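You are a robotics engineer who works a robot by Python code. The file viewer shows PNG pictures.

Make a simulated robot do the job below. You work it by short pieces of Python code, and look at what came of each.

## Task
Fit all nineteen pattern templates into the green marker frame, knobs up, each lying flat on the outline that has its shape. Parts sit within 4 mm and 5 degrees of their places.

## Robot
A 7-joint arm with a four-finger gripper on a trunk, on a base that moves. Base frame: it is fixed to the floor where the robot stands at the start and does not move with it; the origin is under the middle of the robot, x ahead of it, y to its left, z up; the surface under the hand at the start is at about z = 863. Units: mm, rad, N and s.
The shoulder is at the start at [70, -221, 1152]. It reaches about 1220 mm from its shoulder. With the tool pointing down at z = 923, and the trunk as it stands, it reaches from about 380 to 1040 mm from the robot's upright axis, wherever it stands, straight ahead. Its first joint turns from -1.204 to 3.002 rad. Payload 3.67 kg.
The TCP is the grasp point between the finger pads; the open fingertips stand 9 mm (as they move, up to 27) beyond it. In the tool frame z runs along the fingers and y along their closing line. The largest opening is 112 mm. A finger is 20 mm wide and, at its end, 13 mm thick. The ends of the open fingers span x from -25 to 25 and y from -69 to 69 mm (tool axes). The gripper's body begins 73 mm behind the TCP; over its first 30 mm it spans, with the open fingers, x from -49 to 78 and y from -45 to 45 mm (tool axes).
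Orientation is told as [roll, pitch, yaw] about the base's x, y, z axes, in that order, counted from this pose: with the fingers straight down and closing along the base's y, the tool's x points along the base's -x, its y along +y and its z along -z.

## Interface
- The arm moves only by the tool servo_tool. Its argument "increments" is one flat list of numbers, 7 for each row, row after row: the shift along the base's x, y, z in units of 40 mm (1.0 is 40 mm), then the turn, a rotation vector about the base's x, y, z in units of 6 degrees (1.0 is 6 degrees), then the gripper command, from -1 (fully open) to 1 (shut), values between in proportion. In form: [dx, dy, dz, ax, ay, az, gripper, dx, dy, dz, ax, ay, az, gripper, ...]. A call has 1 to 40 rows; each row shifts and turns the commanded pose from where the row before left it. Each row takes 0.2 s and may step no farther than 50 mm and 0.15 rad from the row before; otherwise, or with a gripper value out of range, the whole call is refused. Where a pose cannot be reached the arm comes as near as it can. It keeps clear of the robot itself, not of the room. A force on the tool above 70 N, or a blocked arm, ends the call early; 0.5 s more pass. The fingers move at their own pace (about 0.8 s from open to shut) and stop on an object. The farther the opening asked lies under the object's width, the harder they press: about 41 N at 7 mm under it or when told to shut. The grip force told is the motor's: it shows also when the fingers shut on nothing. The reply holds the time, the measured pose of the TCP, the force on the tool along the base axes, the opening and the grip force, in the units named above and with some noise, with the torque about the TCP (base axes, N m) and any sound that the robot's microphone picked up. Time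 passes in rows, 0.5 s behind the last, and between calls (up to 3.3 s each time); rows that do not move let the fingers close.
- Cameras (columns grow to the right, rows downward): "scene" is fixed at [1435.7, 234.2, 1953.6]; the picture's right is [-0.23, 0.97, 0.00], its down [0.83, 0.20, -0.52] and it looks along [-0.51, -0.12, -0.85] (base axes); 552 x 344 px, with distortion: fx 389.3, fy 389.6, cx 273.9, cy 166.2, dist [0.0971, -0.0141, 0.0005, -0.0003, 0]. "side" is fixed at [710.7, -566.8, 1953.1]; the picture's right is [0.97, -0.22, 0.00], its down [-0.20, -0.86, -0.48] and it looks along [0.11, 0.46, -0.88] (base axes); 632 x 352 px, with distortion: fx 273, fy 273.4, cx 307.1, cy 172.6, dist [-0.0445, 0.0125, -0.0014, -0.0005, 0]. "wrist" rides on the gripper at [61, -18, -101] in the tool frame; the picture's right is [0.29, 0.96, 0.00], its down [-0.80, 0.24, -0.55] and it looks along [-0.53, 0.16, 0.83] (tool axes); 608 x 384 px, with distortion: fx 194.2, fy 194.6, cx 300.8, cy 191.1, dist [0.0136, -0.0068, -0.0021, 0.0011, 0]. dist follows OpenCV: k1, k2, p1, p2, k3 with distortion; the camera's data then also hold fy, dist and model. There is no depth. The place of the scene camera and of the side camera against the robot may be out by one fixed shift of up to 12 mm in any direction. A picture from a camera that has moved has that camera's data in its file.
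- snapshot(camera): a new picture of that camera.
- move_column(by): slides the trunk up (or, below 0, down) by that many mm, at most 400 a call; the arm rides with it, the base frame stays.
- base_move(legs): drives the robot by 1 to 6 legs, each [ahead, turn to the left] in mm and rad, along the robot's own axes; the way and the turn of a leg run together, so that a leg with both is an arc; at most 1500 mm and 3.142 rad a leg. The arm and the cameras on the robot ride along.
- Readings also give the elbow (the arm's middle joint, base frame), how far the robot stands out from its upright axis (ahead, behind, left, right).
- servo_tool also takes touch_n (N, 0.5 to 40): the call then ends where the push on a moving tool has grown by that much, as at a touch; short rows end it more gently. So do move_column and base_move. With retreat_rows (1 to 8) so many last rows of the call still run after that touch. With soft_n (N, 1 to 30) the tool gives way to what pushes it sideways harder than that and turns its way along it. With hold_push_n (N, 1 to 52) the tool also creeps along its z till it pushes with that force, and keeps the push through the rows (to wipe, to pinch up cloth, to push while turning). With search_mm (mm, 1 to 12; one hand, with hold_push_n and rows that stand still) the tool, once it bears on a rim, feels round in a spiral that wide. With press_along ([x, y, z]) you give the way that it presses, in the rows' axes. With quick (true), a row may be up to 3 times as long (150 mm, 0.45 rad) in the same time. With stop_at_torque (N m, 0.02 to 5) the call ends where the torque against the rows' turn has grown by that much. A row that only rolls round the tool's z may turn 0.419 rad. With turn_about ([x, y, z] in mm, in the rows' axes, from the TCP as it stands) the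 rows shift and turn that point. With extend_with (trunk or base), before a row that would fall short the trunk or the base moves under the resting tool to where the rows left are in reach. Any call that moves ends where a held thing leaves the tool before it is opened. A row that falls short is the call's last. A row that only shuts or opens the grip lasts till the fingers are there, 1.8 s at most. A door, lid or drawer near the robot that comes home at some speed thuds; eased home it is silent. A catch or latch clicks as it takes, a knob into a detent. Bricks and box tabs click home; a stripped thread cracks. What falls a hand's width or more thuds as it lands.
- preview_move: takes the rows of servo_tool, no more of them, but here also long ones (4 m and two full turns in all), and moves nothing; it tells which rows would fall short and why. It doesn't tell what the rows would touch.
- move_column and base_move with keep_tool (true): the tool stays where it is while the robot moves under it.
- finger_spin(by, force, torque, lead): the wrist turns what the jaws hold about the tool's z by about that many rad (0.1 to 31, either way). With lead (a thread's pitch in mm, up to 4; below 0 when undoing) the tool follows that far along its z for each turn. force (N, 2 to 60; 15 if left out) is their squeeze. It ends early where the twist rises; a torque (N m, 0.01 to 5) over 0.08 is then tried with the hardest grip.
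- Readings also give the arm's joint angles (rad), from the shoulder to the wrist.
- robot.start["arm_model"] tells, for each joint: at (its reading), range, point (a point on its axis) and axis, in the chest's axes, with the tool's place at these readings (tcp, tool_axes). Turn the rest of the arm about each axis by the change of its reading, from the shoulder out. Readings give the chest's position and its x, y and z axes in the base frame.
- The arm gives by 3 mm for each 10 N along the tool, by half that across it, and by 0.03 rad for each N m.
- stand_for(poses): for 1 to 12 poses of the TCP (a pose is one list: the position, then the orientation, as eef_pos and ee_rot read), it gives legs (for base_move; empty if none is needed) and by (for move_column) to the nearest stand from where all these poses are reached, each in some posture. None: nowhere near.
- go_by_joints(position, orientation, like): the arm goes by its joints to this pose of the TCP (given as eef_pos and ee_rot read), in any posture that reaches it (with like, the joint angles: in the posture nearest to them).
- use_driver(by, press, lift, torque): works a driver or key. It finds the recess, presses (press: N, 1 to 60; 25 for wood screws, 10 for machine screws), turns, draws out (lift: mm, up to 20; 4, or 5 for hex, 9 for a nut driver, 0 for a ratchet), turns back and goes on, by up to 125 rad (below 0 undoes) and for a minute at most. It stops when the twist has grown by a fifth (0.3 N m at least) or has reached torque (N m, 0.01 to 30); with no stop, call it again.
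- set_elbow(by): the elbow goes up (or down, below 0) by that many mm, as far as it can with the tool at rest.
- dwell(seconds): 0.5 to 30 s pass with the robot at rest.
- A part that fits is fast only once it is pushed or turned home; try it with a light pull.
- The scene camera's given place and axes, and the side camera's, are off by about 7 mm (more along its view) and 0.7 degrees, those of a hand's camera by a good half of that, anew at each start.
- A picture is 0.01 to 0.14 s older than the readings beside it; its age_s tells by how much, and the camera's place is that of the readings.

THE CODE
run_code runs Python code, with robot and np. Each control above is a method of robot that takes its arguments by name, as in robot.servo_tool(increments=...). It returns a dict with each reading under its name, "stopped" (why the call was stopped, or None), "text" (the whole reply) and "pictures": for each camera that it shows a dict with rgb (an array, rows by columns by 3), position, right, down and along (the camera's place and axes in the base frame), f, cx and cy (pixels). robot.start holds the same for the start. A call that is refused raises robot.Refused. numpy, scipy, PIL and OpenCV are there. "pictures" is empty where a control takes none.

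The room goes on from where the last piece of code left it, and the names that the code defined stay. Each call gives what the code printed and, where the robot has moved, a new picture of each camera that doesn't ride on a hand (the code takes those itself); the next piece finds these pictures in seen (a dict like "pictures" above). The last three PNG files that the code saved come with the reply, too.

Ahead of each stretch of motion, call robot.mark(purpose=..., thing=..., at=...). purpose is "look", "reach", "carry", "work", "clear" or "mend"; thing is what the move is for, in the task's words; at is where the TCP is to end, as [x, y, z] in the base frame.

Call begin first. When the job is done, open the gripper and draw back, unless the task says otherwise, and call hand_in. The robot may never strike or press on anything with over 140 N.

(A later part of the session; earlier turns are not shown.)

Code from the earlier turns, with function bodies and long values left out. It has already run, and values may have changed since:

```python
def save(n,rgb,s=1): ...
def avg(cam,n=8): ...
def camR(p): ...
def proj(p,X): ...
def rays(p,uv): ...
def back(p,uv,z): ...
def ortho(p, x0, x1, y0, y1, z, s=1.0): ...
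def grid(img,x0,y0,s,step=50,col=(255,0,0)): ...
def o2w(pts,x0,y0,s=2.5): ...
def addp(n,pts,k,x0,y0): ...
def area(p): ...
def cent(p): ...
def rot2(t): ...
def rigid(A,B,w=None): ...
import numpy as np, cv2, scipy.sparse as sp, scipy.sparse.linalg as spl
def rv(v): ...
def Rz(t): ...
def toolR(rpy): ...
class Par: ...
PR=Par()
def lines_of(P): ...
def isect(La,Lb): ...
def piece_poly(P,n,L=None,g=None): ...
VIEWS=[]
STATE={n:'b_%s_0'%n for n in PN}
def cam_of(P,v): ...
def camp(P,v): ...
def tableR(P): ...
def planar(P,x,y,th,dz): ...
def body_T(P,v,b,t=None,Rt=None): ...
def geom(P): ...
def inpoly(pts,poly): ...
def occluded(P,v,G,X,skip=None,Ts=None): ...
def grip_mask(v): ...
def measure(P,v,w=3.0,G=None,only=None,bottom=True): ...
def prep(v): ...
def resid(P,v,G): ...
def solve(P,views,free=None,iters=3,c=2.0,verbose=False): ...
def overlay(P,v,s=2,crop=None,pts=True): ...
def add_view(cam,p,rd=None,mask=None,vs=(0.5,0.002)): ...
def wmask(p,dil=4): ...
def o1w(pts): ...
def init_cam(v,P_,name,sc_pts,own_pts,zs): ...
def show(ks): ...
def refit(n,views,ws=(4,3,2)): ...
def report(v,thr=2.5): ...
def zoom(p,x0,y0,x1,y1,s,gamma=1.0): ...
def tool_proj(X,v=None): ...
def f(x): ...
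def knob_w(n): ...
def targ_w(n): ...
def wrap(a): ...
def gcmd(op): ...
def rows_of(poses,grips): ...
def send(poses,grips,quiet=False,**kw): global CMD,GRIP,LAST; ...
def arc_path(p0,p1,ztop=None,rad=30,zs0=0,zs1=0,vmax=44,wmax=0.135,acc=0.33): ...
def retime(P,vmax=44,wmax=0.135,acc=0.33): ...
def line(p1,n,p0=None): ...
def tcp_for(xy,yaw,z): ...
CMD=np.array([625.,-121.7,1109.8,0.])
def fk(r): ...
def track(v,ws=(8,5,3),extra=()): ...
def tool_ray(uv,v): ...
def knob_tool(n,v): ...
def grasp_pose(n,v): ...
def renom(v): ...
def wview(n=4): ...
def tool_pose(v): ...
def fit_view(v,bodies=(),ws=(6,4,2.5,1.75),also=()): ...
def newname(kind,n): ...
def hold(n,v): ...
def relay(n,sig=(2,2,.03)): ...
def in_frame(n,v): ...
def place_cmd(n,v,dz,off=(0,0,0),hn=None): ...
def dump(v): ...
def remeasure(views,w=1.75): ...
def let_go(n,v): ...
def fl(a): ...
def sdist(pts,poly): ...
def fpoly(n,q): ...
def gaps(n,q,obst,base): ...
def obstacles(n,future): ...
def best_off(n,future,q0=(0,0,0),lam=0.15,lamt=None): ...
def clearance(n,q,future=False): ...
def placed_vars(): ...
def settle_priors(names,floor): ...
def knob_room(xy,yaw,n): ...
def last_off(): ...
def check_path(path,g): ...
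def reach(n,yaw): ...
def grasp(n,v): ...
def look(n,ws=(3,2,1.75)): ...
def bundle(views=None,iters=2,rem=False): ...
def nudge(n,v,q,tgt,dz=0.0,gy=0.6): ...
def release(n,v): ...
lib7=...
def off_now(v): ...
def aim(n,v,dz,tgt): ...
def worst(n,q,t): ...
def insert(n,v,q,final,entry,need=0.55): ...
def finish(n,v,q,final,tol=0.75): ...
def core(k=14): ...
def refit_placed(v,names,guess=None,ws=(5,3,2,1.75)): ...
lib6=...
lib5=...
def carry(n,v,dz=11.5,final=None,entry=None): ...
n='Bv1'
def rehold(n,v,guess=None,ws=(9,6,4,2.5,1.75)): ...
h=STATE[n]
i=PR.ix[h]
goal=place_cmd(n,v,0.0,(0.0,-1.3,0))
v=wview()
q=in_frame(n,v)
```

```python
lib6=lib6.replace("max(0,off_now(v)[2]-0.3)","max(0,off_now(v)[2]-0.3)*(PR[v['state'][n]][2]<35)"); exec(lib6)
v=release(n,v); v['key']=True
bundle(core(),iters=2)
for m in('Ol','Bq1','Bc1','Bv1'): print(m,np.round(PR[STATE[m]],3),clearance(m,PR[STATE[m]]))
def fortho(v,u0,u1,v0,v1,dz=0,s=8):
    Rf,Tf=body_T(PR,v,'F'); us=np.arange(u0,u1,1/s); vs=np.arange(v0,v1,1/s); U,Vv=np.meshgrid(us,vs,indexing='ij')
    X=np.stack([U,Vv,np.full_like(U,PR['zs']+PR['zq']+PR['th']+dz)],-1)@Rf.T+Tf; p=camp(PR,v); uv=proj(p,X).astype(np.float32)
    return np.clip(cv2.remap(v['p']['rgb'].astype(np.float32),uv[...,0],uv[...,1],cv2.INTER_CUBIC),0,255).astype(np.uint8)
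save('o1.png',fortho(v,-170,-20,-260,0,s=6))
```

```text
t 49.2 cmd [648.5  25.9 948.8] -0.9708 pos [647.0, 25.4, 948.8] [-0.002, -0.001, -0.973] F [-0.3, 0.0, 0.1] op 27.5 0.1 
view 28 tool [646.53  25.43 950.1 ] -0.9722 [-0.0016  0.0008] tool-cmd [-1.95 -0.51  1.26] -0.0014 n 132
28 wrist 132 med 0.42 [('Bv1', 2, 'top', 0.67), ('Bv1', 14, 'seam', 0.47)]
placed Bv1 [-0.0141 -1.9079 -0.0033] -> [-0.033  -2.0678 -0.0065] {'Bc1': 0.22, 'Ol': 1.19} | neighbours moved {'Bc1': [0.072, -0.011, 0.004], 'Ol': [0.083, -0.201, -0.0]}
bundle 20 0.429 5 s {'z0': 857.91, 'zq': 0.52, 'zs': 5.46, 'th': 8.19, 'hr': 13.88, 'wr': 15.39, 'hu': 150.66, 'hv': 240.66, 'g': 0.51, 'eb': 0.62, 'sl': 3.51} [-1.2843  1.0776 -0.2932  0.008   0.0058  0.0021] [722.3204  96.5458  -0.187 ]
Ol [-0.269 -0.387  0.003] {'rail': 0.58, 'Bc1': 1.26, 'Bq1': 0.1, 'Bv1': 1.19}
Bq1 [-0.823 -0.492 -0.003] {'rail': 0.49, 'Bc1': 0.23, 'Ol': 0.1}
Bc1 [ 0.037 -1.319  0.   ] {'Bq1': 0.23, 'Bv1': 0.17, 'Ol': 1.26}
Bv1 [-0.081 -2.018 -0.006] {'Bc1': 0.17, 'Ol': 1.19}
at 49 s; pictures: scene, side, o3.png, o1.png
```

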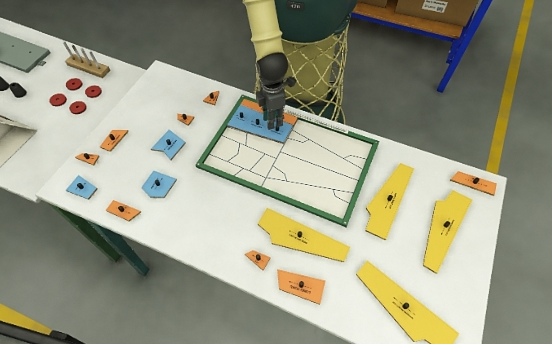

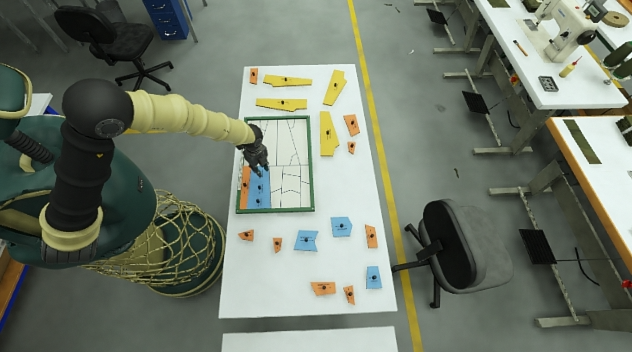

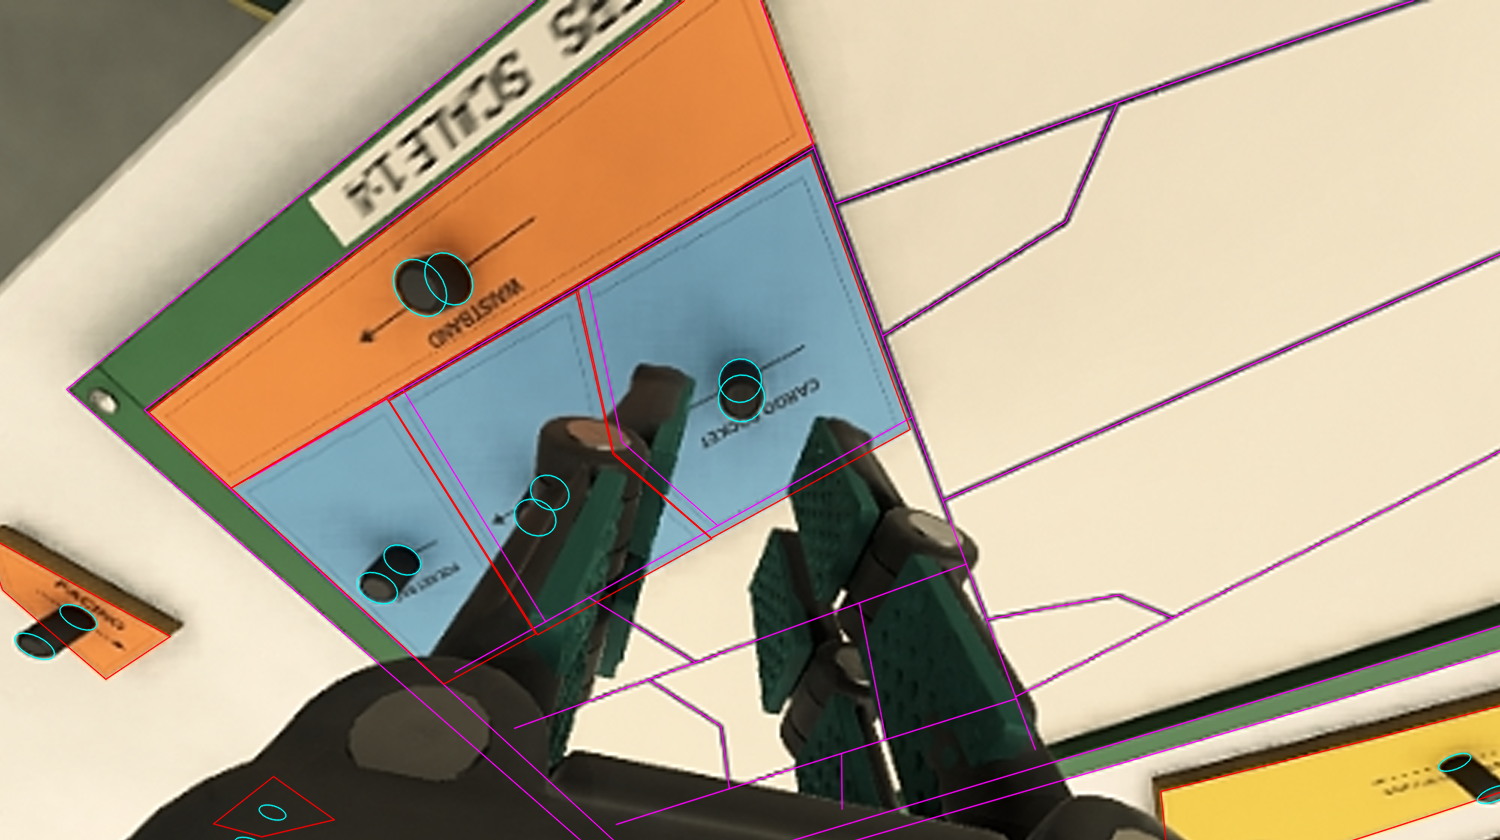

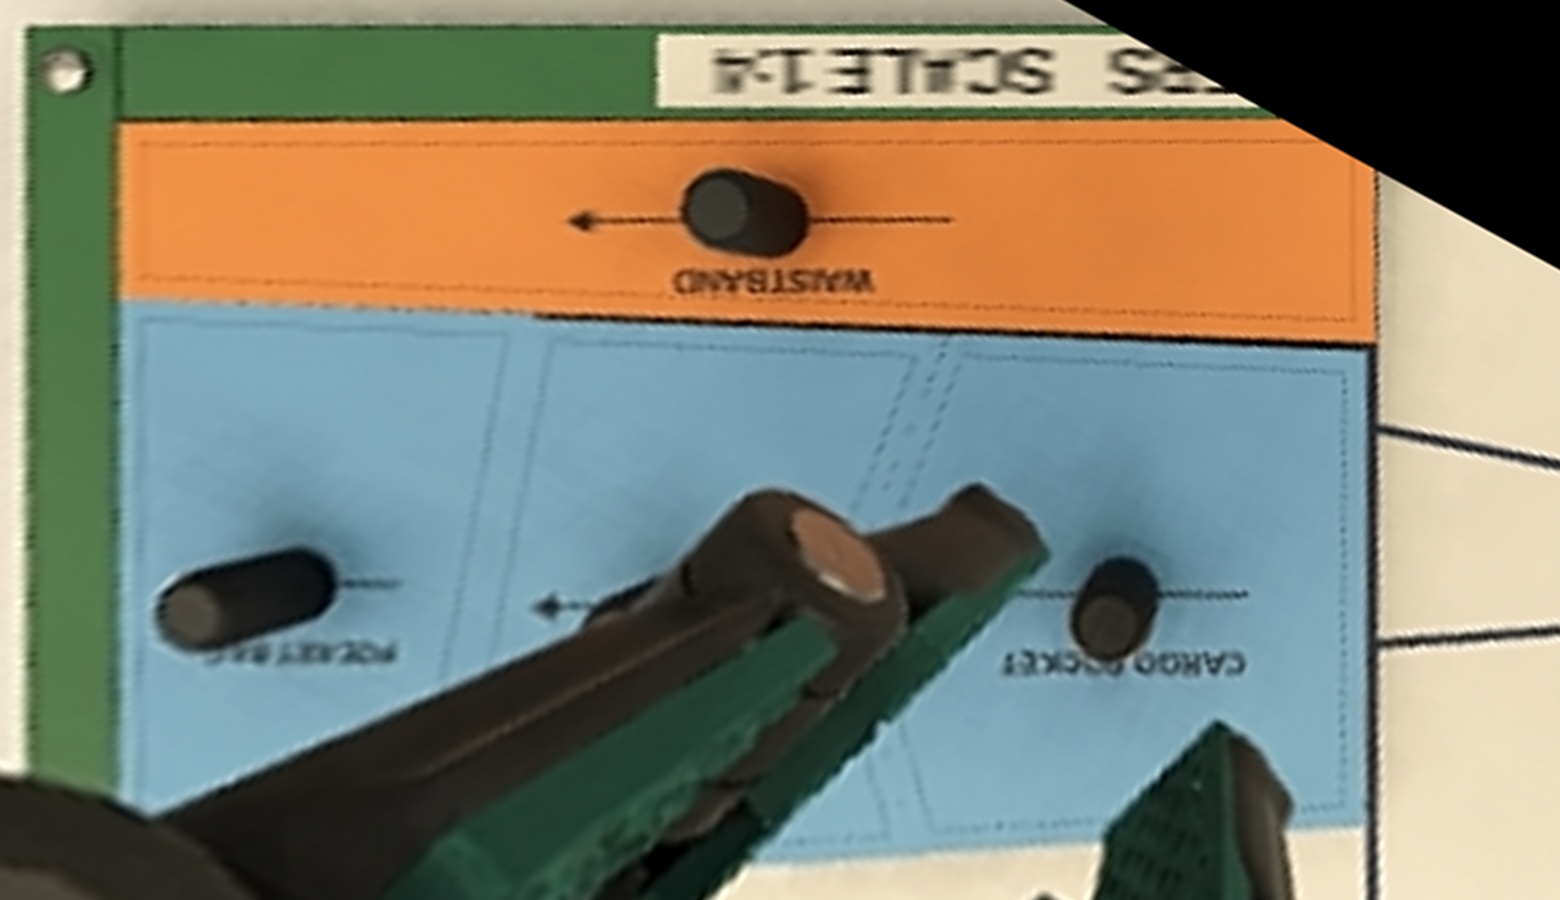

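```python
GZ=31.6
lib5=lib5.replace("out['rail']=np.r_[PR['hu']-abs(p[:,0]),PR['hv']-abs(p[:,1])]","out['rail']=np.r_[PR['hu']-abs(p[:,0]),PR['hv']-abs(p[:,1])]-0.4").replace("out[m]=np.r_[sdist(p,o),sdist(o,p)]","out[m]=np.r_[sdist(p,o),sdist(o,p)]-0.15")
lib5=lib5.replace("    v,q=look(n,ws=(5,3,2,1.75)); save(","    v,q=look(n,ws=(5,3,2,1.75),check=True); save(")
lib5=lib5.replace("def look(n,ws=(3,2,1.75)):\n    v=wview(); h=STATE[n];","""def look(n,ws=(3,2,1.75),check=False):
    v=wview(); h=STATE[n]
    if check:
        PR.add('h_tmp',PR[h].copy(),[3,2,3,0.08,0.03,0.03]); v['state'][n]='h_tmp'; fit_view(v,['h_tmp'],ws=(8,5,3,2,1.75)); d=PR['h_tmp']-PR[h]; sd=PR.sd['h_tmp']
        print('  in-hand change',np.round(d,3),'+-',np.round(sd,3))
        if np.any(abs(d[:4])>np.array([.6,.6,1.0,.008])+2.5*sd[:4]):
            print('  MOVED IN THE GRIP'); h=newname('h',n); PR.add(h,PR['h_tmp'].copy(),[1,1,1.5,.02,.015,.015]); STATE[n]=h
        v['state'][n]=h; ws=(2,1.75)
    h=STATE[n];""")
exec(lib5)
lib7=lib7.replace("c=g.copy(); c[2]=z0-0.85*dzs","c=(g+b)/2; c[2]=g[2]+2.0").replace("b[2]=z0-0.55*dzs","b[2]=g[2]+4.5").replace("a[2]=z0-0.25*dzs","a[2]=min(z0-1,g[2]+9.7)").replace("g=aim(n,v,-0.7,final)","g=aim(n,v,-0.3,final)").replace("r=send([a,b,c,g,g],[1.0]*5,touch_n=7)","d=g.copy(); d[2]+=0.9\n    r=send([a,b,c,d,g,g],[1.0]*6,touch_n=7)").replace("a=CMD+(e-CMD)*0.5","a=CMD+(e-CMD)*0.8").replace("b=CMD+(e-CMD)*0.7","b=CMD+(e-CMD)*0.8").replace("OFFS=[]\n","")
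exec(lib7)
n='Om1'
print(clearance(n,(-0.3,-0.2,0)),clearance(n,(1.2,1.5,0)))
v=reach(n,np.radians(45)); v=grasp(n,v); v,q,final,entry=carry(n,v,13,final=(-0.3,-0.2,0),entry=(1.2,1.5,0))
```

```text
{'rail': 0.53, 'Bc1': 0.6, 'Bq1': 1.36} {'rail': 2.23, 'Bc1': 2.21, 'Bq1': 2.97}
room pick (55.2, 'Os3')
t 53.1 cmd [ 811.6 -476.6  934.8] 0.7854 pos [810.5, -477.6, 934.5] [-0.003, 0.0, 0.783] F [-0.3, 0.6, -0.7] op 27.5 0.1 
view 29 tool [ 810.13 -477.61  934.93] 0.7834 [-0.0028  0.    ] tool-cmd [-1.49 -1.04  0.13] -0.002 n 102
29 wrist 102 med 0.57 [('Os2', 8, 'seam', 0.35), ('Os2', 10, 'seam', 0.29)]
med 0.57 own edges 8 rms px 0.11 max 0.22 moved [-0.096  0.185 -0.001] knob [14.9  0.6 68.7]
t 55.4 cmd [ 812.1 -476.8  897.7] 0.7854 pos [813.2, -477.5, 897.3] [0.001, 0.001, 0.784] F [0.7, -0.3, 0.1] op 13.1 40.6 
view 30 tool [ 812.18 -477.79  897.37] 0.7836 [0.0009 0.0001] tool-cmd [ 0.07 -0.94 -0.28] -0.0018 n 92
30 wrist 92 med 0.91 [('Bc1', 1, 'top', -1.32), ('Bc1', 1, 'top', -1.5), ('Om1', 9, 'seam', 0.27), ('Os3', 8, 'seam', -0.34)]
shift in grasp [ 1.047 -0.721 -0.002] knob [15.9  0.7 31.2]
final [-0.3 -0.2  0. ] {'rail': 0.53, 'Bc1': 0.6, 'Bq1': 1.36, 'Bc2': 1.16, 'Bv2': 1.16, 'Om3': 0.94} entry [1.2 1.5 0. ] {'rail': 2.23, 'Bc1': 2.21, 'Bq1': 2.97} room (43.1, 'Bq1')
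t 59.1 cmd [ 701.8 -107.4  915.8] -0.7955 pos [701.3, -108.4, 917.0] [-0.005, -0.001, -0.789] F [0.5, -0.5, -0.4] op 13.1 40.0 
  in-hand change [ 0.106  0.065 -0.4   -0.004 -0.01  -0.001] +- [0.05  0.106 0.121 0.002 0.005 0.017]
view 31 tool [ 701.1  -107.8   916.13] -0.7883 [-0.0037 -0.0016] tool-cmd [-0.66 -0.39  0.37] 0.0072 n 136
31 wrist 136 med 0.65 [('F', 24, 'rin', -0.88), ('F', 24, 'rin', -0.94), ('Bc1', 0, 'top', -0.52), ('Bc1', 0, 'top', -0.46), ('Bc1', 11, 'seam', 0.33), ('Os1', 3, 'top', 0.71), ('Os1', 3, 'top', 0.72), ('Os1', 4, 'bot', -0.51), ('Os1', 4, 'bot', -0.53), ('Os1', 11, 'seam', 0.7), ('Os1', 11, 'seam', 0.32), ('Bq1', 9, 'seam', 0.28), ('Os2', 8, 'seam', -1.13)]
  med 0.65 own 8 hand [15.5426 -3.2967 30.8383  0.6056 -0.0057  0.0002] 
  in frame [ 1.7297  0.692   0.0043 13.1552 -0.0041 -0.0084] clear {'rail': 1.35, 'Bc1': 2.54, 'Bq1': 3.39}
at 59 s; pictures: scene, side, o1.png, o2.png
```

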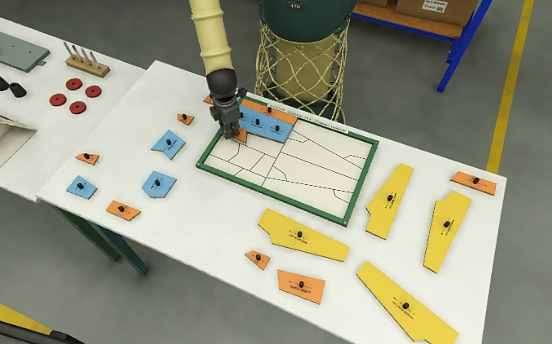

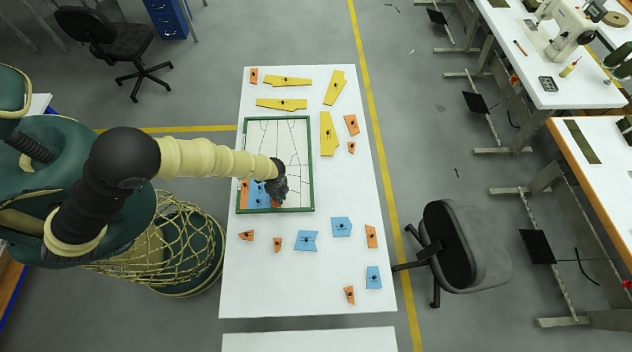

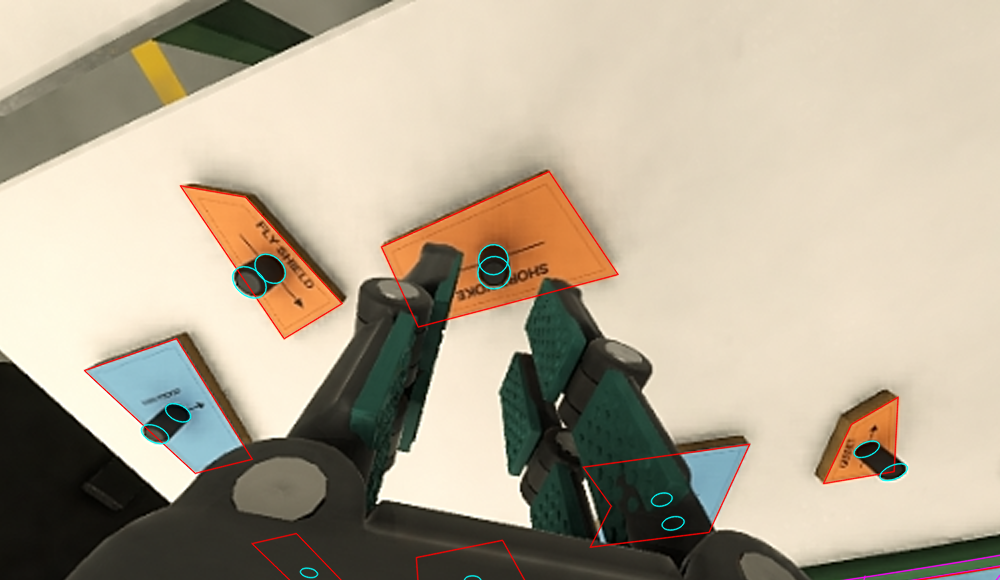

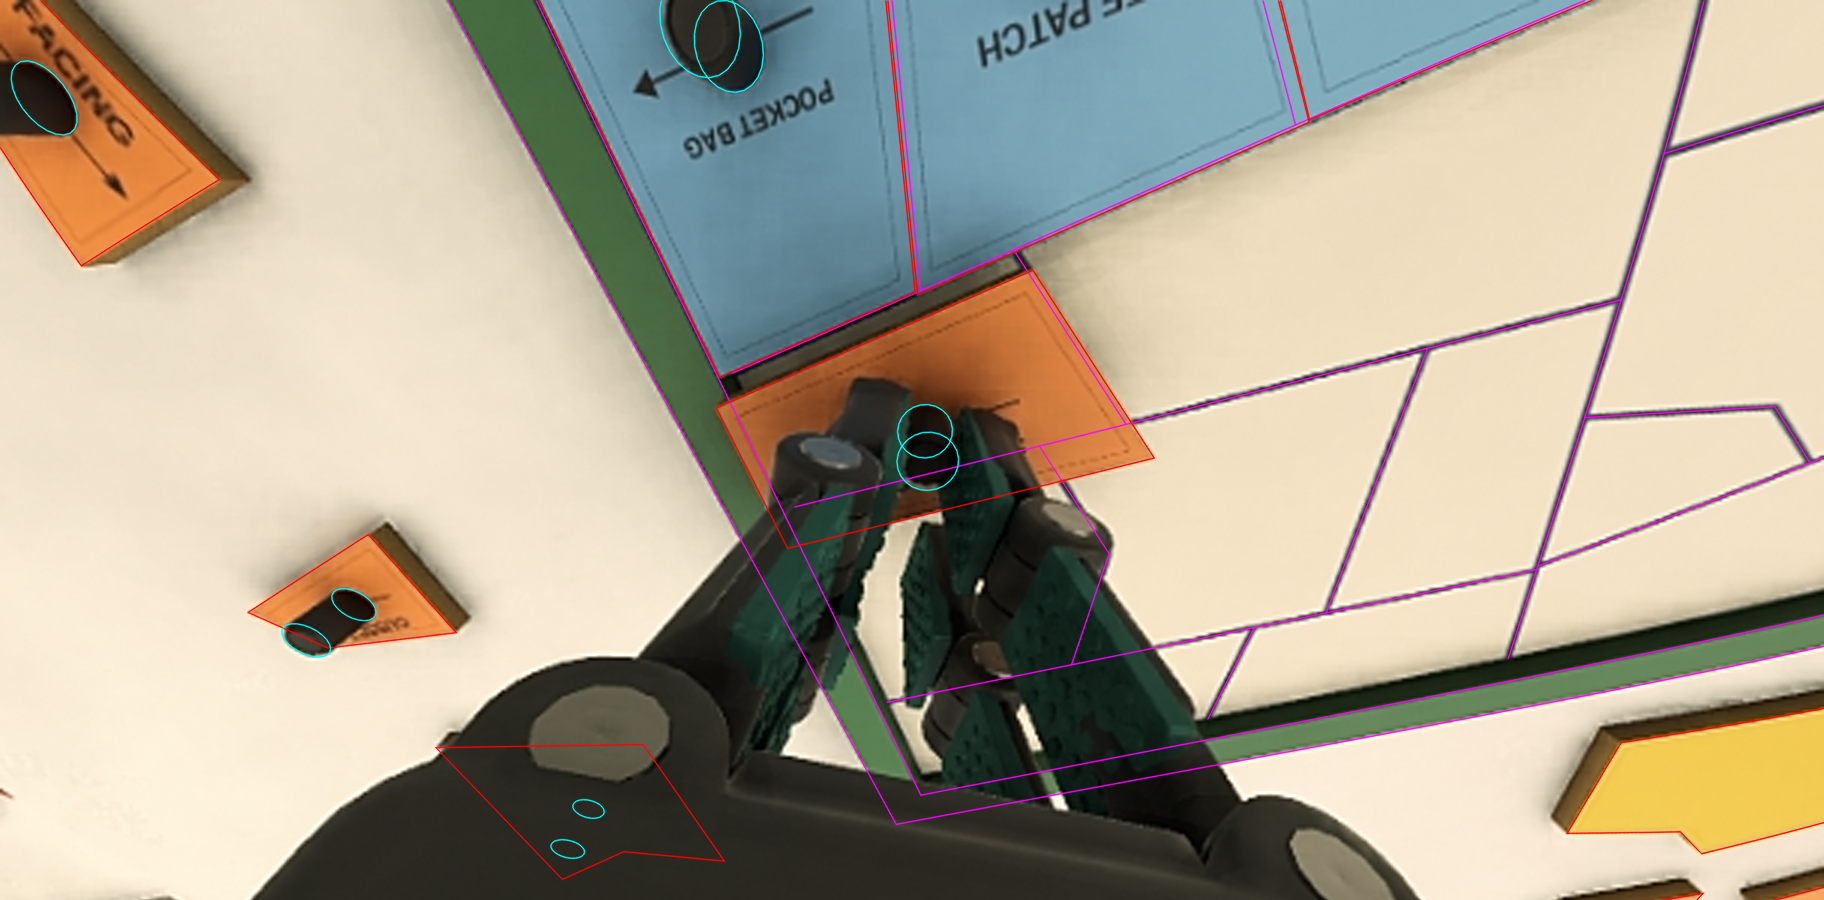

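```python
v,q=insert(n,v,q,final,entry)
v=finish(n,v,q,final,tol=0.9)
```

```text
down [ -2.0318  -0.7725 -13.4549  -0.0009]
t 61.2 cmd [ 699.7 -108.2  902.3] -0.7964 pos [700.0, -109.3, 903.2] [-0.002, 0.002, -0.794] F [-0.6, 0.2, -1.0] op 13.1 40.6 
view 32 tool [ 698.69 -108.91  903.37] -0.7933 [-0.0019  0.0026] tool-cmd [-1.03 -0.73  1.06] 0.0031 n 122
32 wrist 122 med 0.8 [('F', 24, 'rin', -0.91), ('F', 24, 'rin', -0.87), ('Bc1', 11, 'seam', 0.35), ('Bc1', 11, 'seam', 0.26), ('Os1', 3, 'top', 0.71), ('Os1', 3, 'top', 0.74), ('Os1', 4, 'bot', -0.45), ('Os1', 4, 'bot', -0.51), ('Os1', 11, 'seam', 0.69), ('Bq1', 9, 'seam', 0.34), ('Bq1', 11, 'seam', -0.26), ('Os2', 8, 'seam', -0.82)]
  med 0.8 own 6 hand [15.5567 -3.2739 30.8212  0.6047 -0.0077  0.0008] 
  in frame [-0.473  -0.6235 -0.0016  0.4672 -0.0081 -0.0059] clear {'rail': 0.08, 'Bc1': 0.42, 'Bq1': 1.17}
  worst vertex 0.51 torque [-0.02, 0.02, -0.05]
t 62.7 cmd [ 699.7 -108.2  940.3] -0.7964 pos [699.8, -108.9, 940.6] [-0.001, 0.002, -0.793] F [0.8, -0.2, 1.0] op 27.7 0.0 
view 33 tool [ 699.   -109.27  941.28] -0.7931 [-0.0025  0.0012] tool-cmd [-0.72 -1.09  0.97] 0.0033 n 128
33 wrist 128 med 0.48 [('F', 24, 'rin', -0.63), ('Om1', 11, 'seam', 0.3), ('Om1', 11, 'seam', 0.31), ('Bv1', 10, 'seam', -0.35), ('Bv1', 10, 'seam', -0.42)]
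placed Om1 [-0.473  -0.6235 -0.0016] -> [-0.4046 -0.5709  0.0011] {'rail': 0.14, 'Bc1': 0.57, 'Bq1': 1.38} | neighbours moved {'Bc1': [-0.148, 0.269, -0.0], 'Bq1': [-0.159, 0.373, 0.001]}
at 63 s; pictures: scene, side, o2.png, o3.png
```

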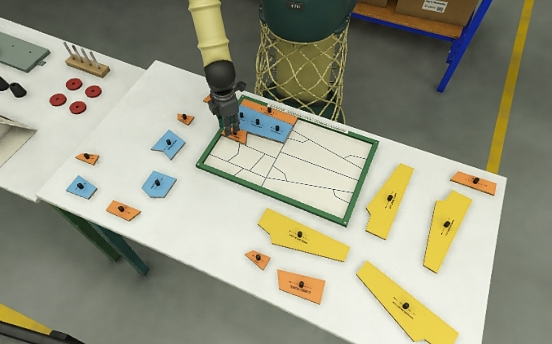

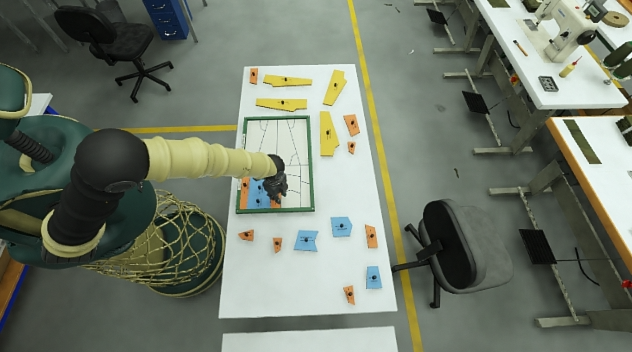

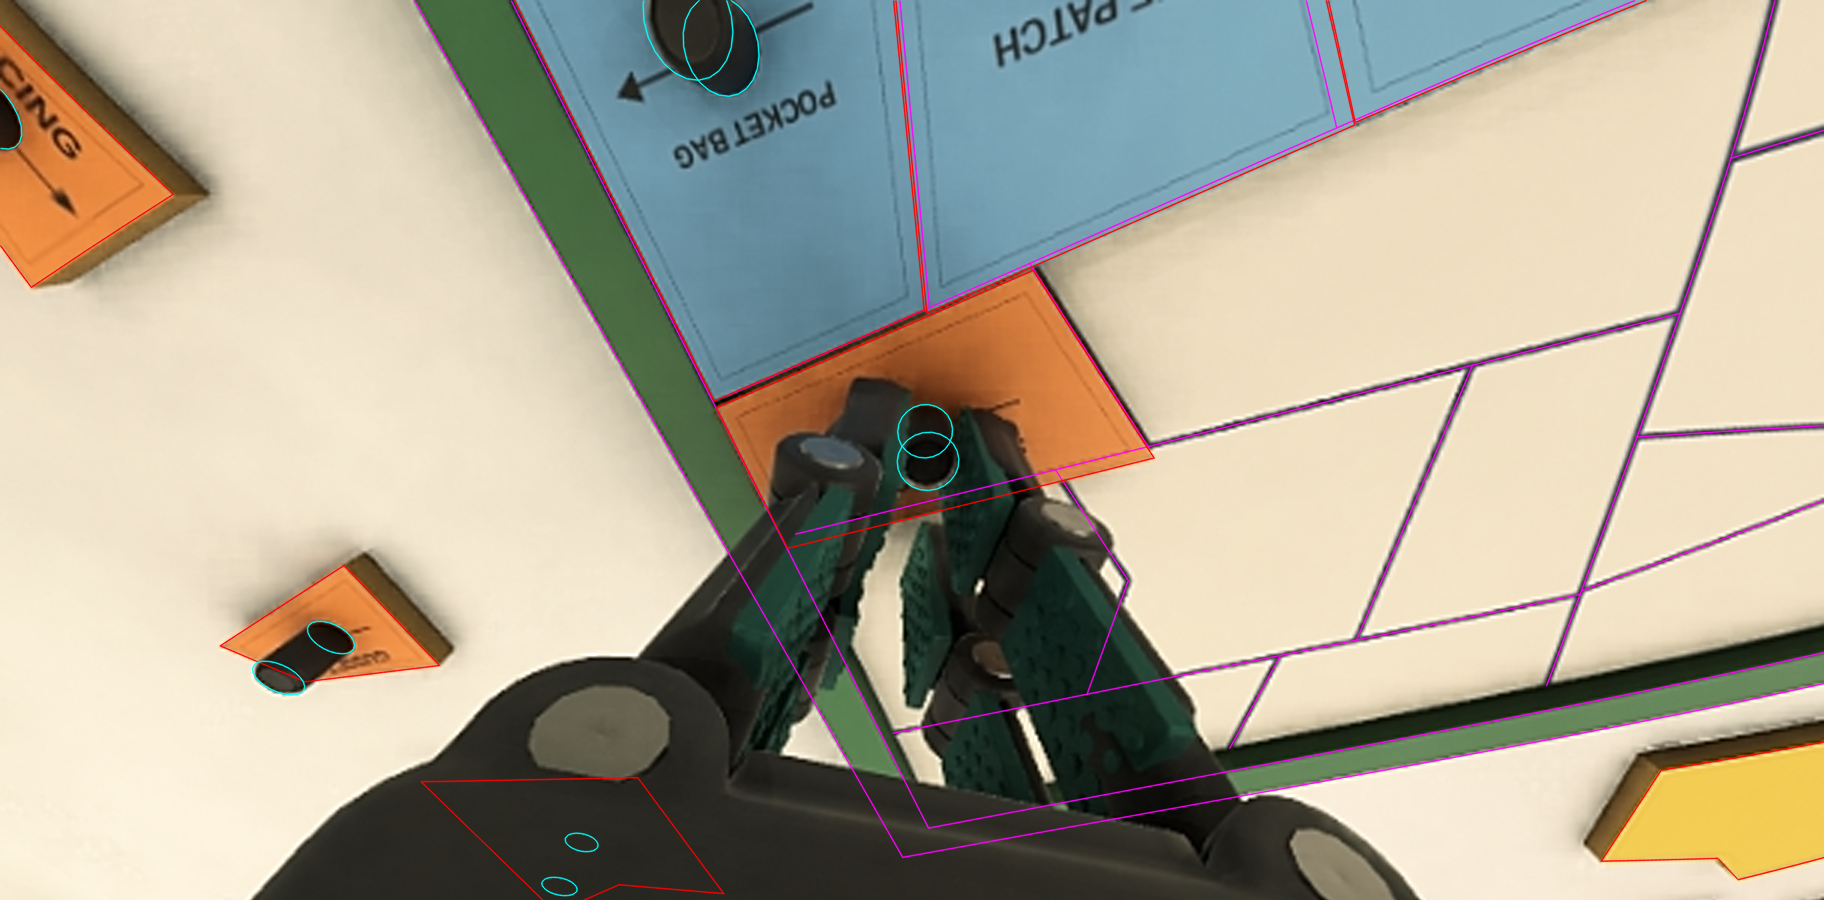

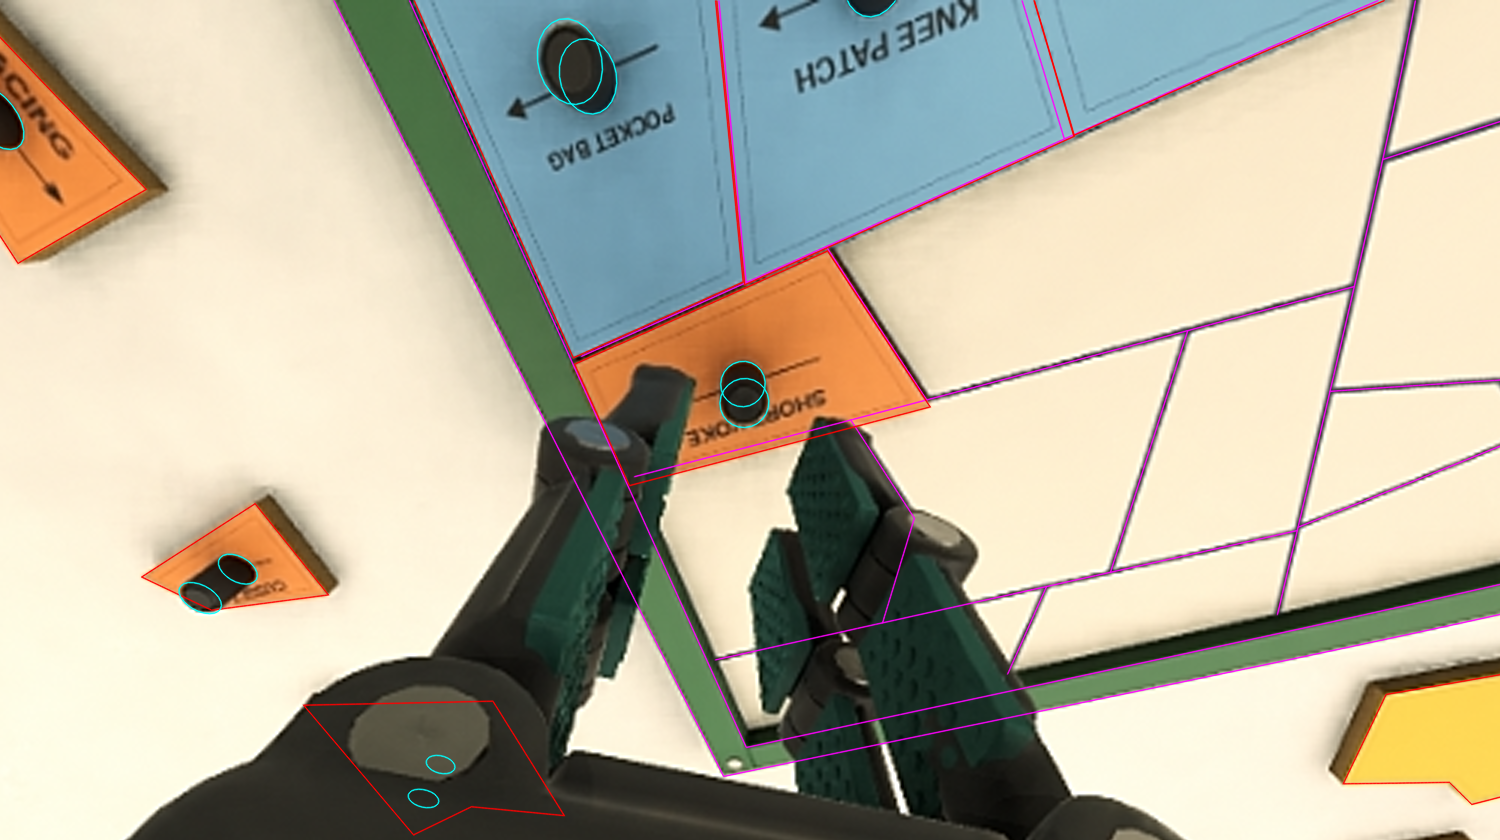

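```python
bundle(core())
n='Bv2'
print(clearance(n,(-0.7,-0.2,0)),clearance(n,(1.2,1.6,0)))
v=reach(n,np.radians(-55)); v=grasp(n,v); v,q,final,entry=carry(n,v,13,final=(-0.7,-0.2,0),entry=(1.2,1.6,0))
assert q[3]>10 and abs(q[2])<0.02
v,q=insert(n,v,q,final,entry)
v=finish(n,v,q,final,tol=0.9)
```

```text
bundle 22 0.423 5 s {'z0': 857.83, 'zq': 0.63, 'zs': 5.43, 'th': 8.18, 'hr': 13.89, 'wr': 15.36, 'hu': 150.66, 'hv': 240.7, 'g': 0.52, 'eb': 0.66, 'sl': 3.5} [-1.3103  1.1177 -0.1837  0.0079  0.0057  0.0017] [722.3129  96.5745  -0.1867]
{'rail': 0.58, 'Om1': 0.53} {'rail': 2.38, 'Om1': 2.35}
room pick (72.6, 'Om2')
t 65.3 cmd [ 938.2 -286.7  934.7] -0.9599 pos [938.0, -287.7, 935.4] [0.003, 0.001, -0.956] F [0.6, 0.3, 0.5] op 27.7 0.1 
view 34 tool [ 936.8  -288.64  935.35] -0.9555 [ 0.0019 -0.0008] tool-cmd [-1.4  -1.93  0.65] 0.0044 n 50
34 wrist 50 med 0.62 []
med 0.62 own edges 9 rms px 0.08 max 0.15 moved [-0.356  0.006 -0.   ] knob [15.5  0.7 69.3]
t 66.9 cmd [ 937.7 -286.4  897. ] -0.9599 pos [937.7, -288.8, 896.8] [0.001, 0.003, -0.956] F [-0.4, -1.1, -0.3] op 12.9 40.5 
view 35 tool [ 936.12 -287.81  897.25] -0.955 [-0.0012  0.0017] tool-cmd [-1.61 -1.38  0.21] 0.005 n 36
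35 wrist 36 med 0.45 [('Bc2', 9, 'bot', -0.74)]
shift in grasp [-0.219 -0.253  0.001] knob [14.3  0.6 31.2]
final [-0.7 -0.2  0. ] {'rail': 0.58, 'Bc2': 0.86, 'Om1': 0.53, 'Om4': 1.59} entry [1.2 1.6 0. ] {'rail': 2.38, 'Om1': 2.35} room (29.7, 'Om1')
t 70.7 cmd [ 763.9 -104.7  915.8] 0.5688 pos [763.8, -105.4, 917.2] [0.004, 0.003, 0.57] F [0.0, -0.2, 0.0] op 12.9 40.6 
  in-hand change [-0.006 -0.029 -0.04   0.     0.002  0.007] +- [0.055 0.083 0.126 0.002 0.003 0.016]
view 36 tool [ 763.65 -105.52  916.74] 0.5697 [0.0017 0.0004] tool-cmd [-0.21 -0.77  0.99] 0.0009 n 122
36 wrist 122 med 0.56 [('F', 24, 'rin', -0.47), ('F', 25, 'rin', -0.51), ('F', 28, 'rout', -1.37), ('F', 28, 'rout', -1.21), ('Om1', 2, 'top', 0.57)]
  med 0.56 own 7 hand [18.0826 -0.9189 31.2    -0.7573  0.0015 -0.0012] 
  in frame [ 2.2207  0.8621 -0.0009 13.4317 -0.0016  0.0031] clear {'rail': 1.6, 'Om1': 3.37}
down [ -2.8456  -0.7798 -13.7314   0.0002]
t 72.0 cmd [ 761.  -105.5  902. ] 0.569 pos [759.9, -106.0, 903.0] [0.004, 0.003, 0.57] F [-0.5, 0.1, 0.5] op 12.9 40.8 
view 37 tool [ 760.47 -106.43  903.4 ] 0.5699 [0.0009 0.0004] tool-cmd [-0.55 -0.91  1.37] 0.0009 n 118
37 wrist 118 med 0.53 [('F', 24, 'rin', -0.67), ('F', 25, 'rin', -0.55), ('F', 25, 'rin', -0.64), ('F', 28, 'rout', -1.47), ('F', 28, 'rout', -1.31), ('Bc2', 1, 'top', 0.47), ('Bc2', 1, 'top', 0.54), ('Bc2', 6, 'bot', -0.51), ('Bc2', 6, 'bot', -0.49), ('Bc2', 11, 'seam', 0.31), ('Om1', 2, 'top', 0.54)]
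  med 0.51 own 7 hand [18.0594 -0.9316 31.2191 -0.7572  0.0024 -0.002 ] 
  in frame [-0.6897 -0.6406 -0.0007  0.0696 -0.0011  0.0038] clear {'rail': 0.11, 'Om1': 0.54}
  worst vertex 0.47 torque [-0.02, 0.0, -0.03]
t 73.3 cmd [ 761.  -105.5  940. ] 0.569 pos [761.1, -105.5, 941.3] [0.004, 0.003, 0.57] F [-0.4, -0.4, -0.1] op 27.8 0.1 
view 38 tool [ 760.8  -107.73  940.84] 0.5696 [0.0018 0.0001] tool-cmd [-0.22 -2.2   0.81] 0.0006 n 136
38 wrist 136 med 0.53 [('F', 28, 'rout', -1.31), ('F', 28, 'rout', -1.22), ('Bq1', 10, 'seam', -0.54), ('Bc2', 1, 'top', 0.5), ('Bc2', 11, 'seam', -0.3), ('Ol', 2, 'top', 0.48)]
placed Bv2 [-0.6897 -0.6406 -0.0007] -> [-0.4639 -0.5913 -0.0014] {'rail': 0.13, 'Om1': 0.85} | neighbours moved {'Om1': [-0.042, -0.075, -0.002]}
at 73 s; pictures: scene, side, o1.png, o2.png, o3.png
```

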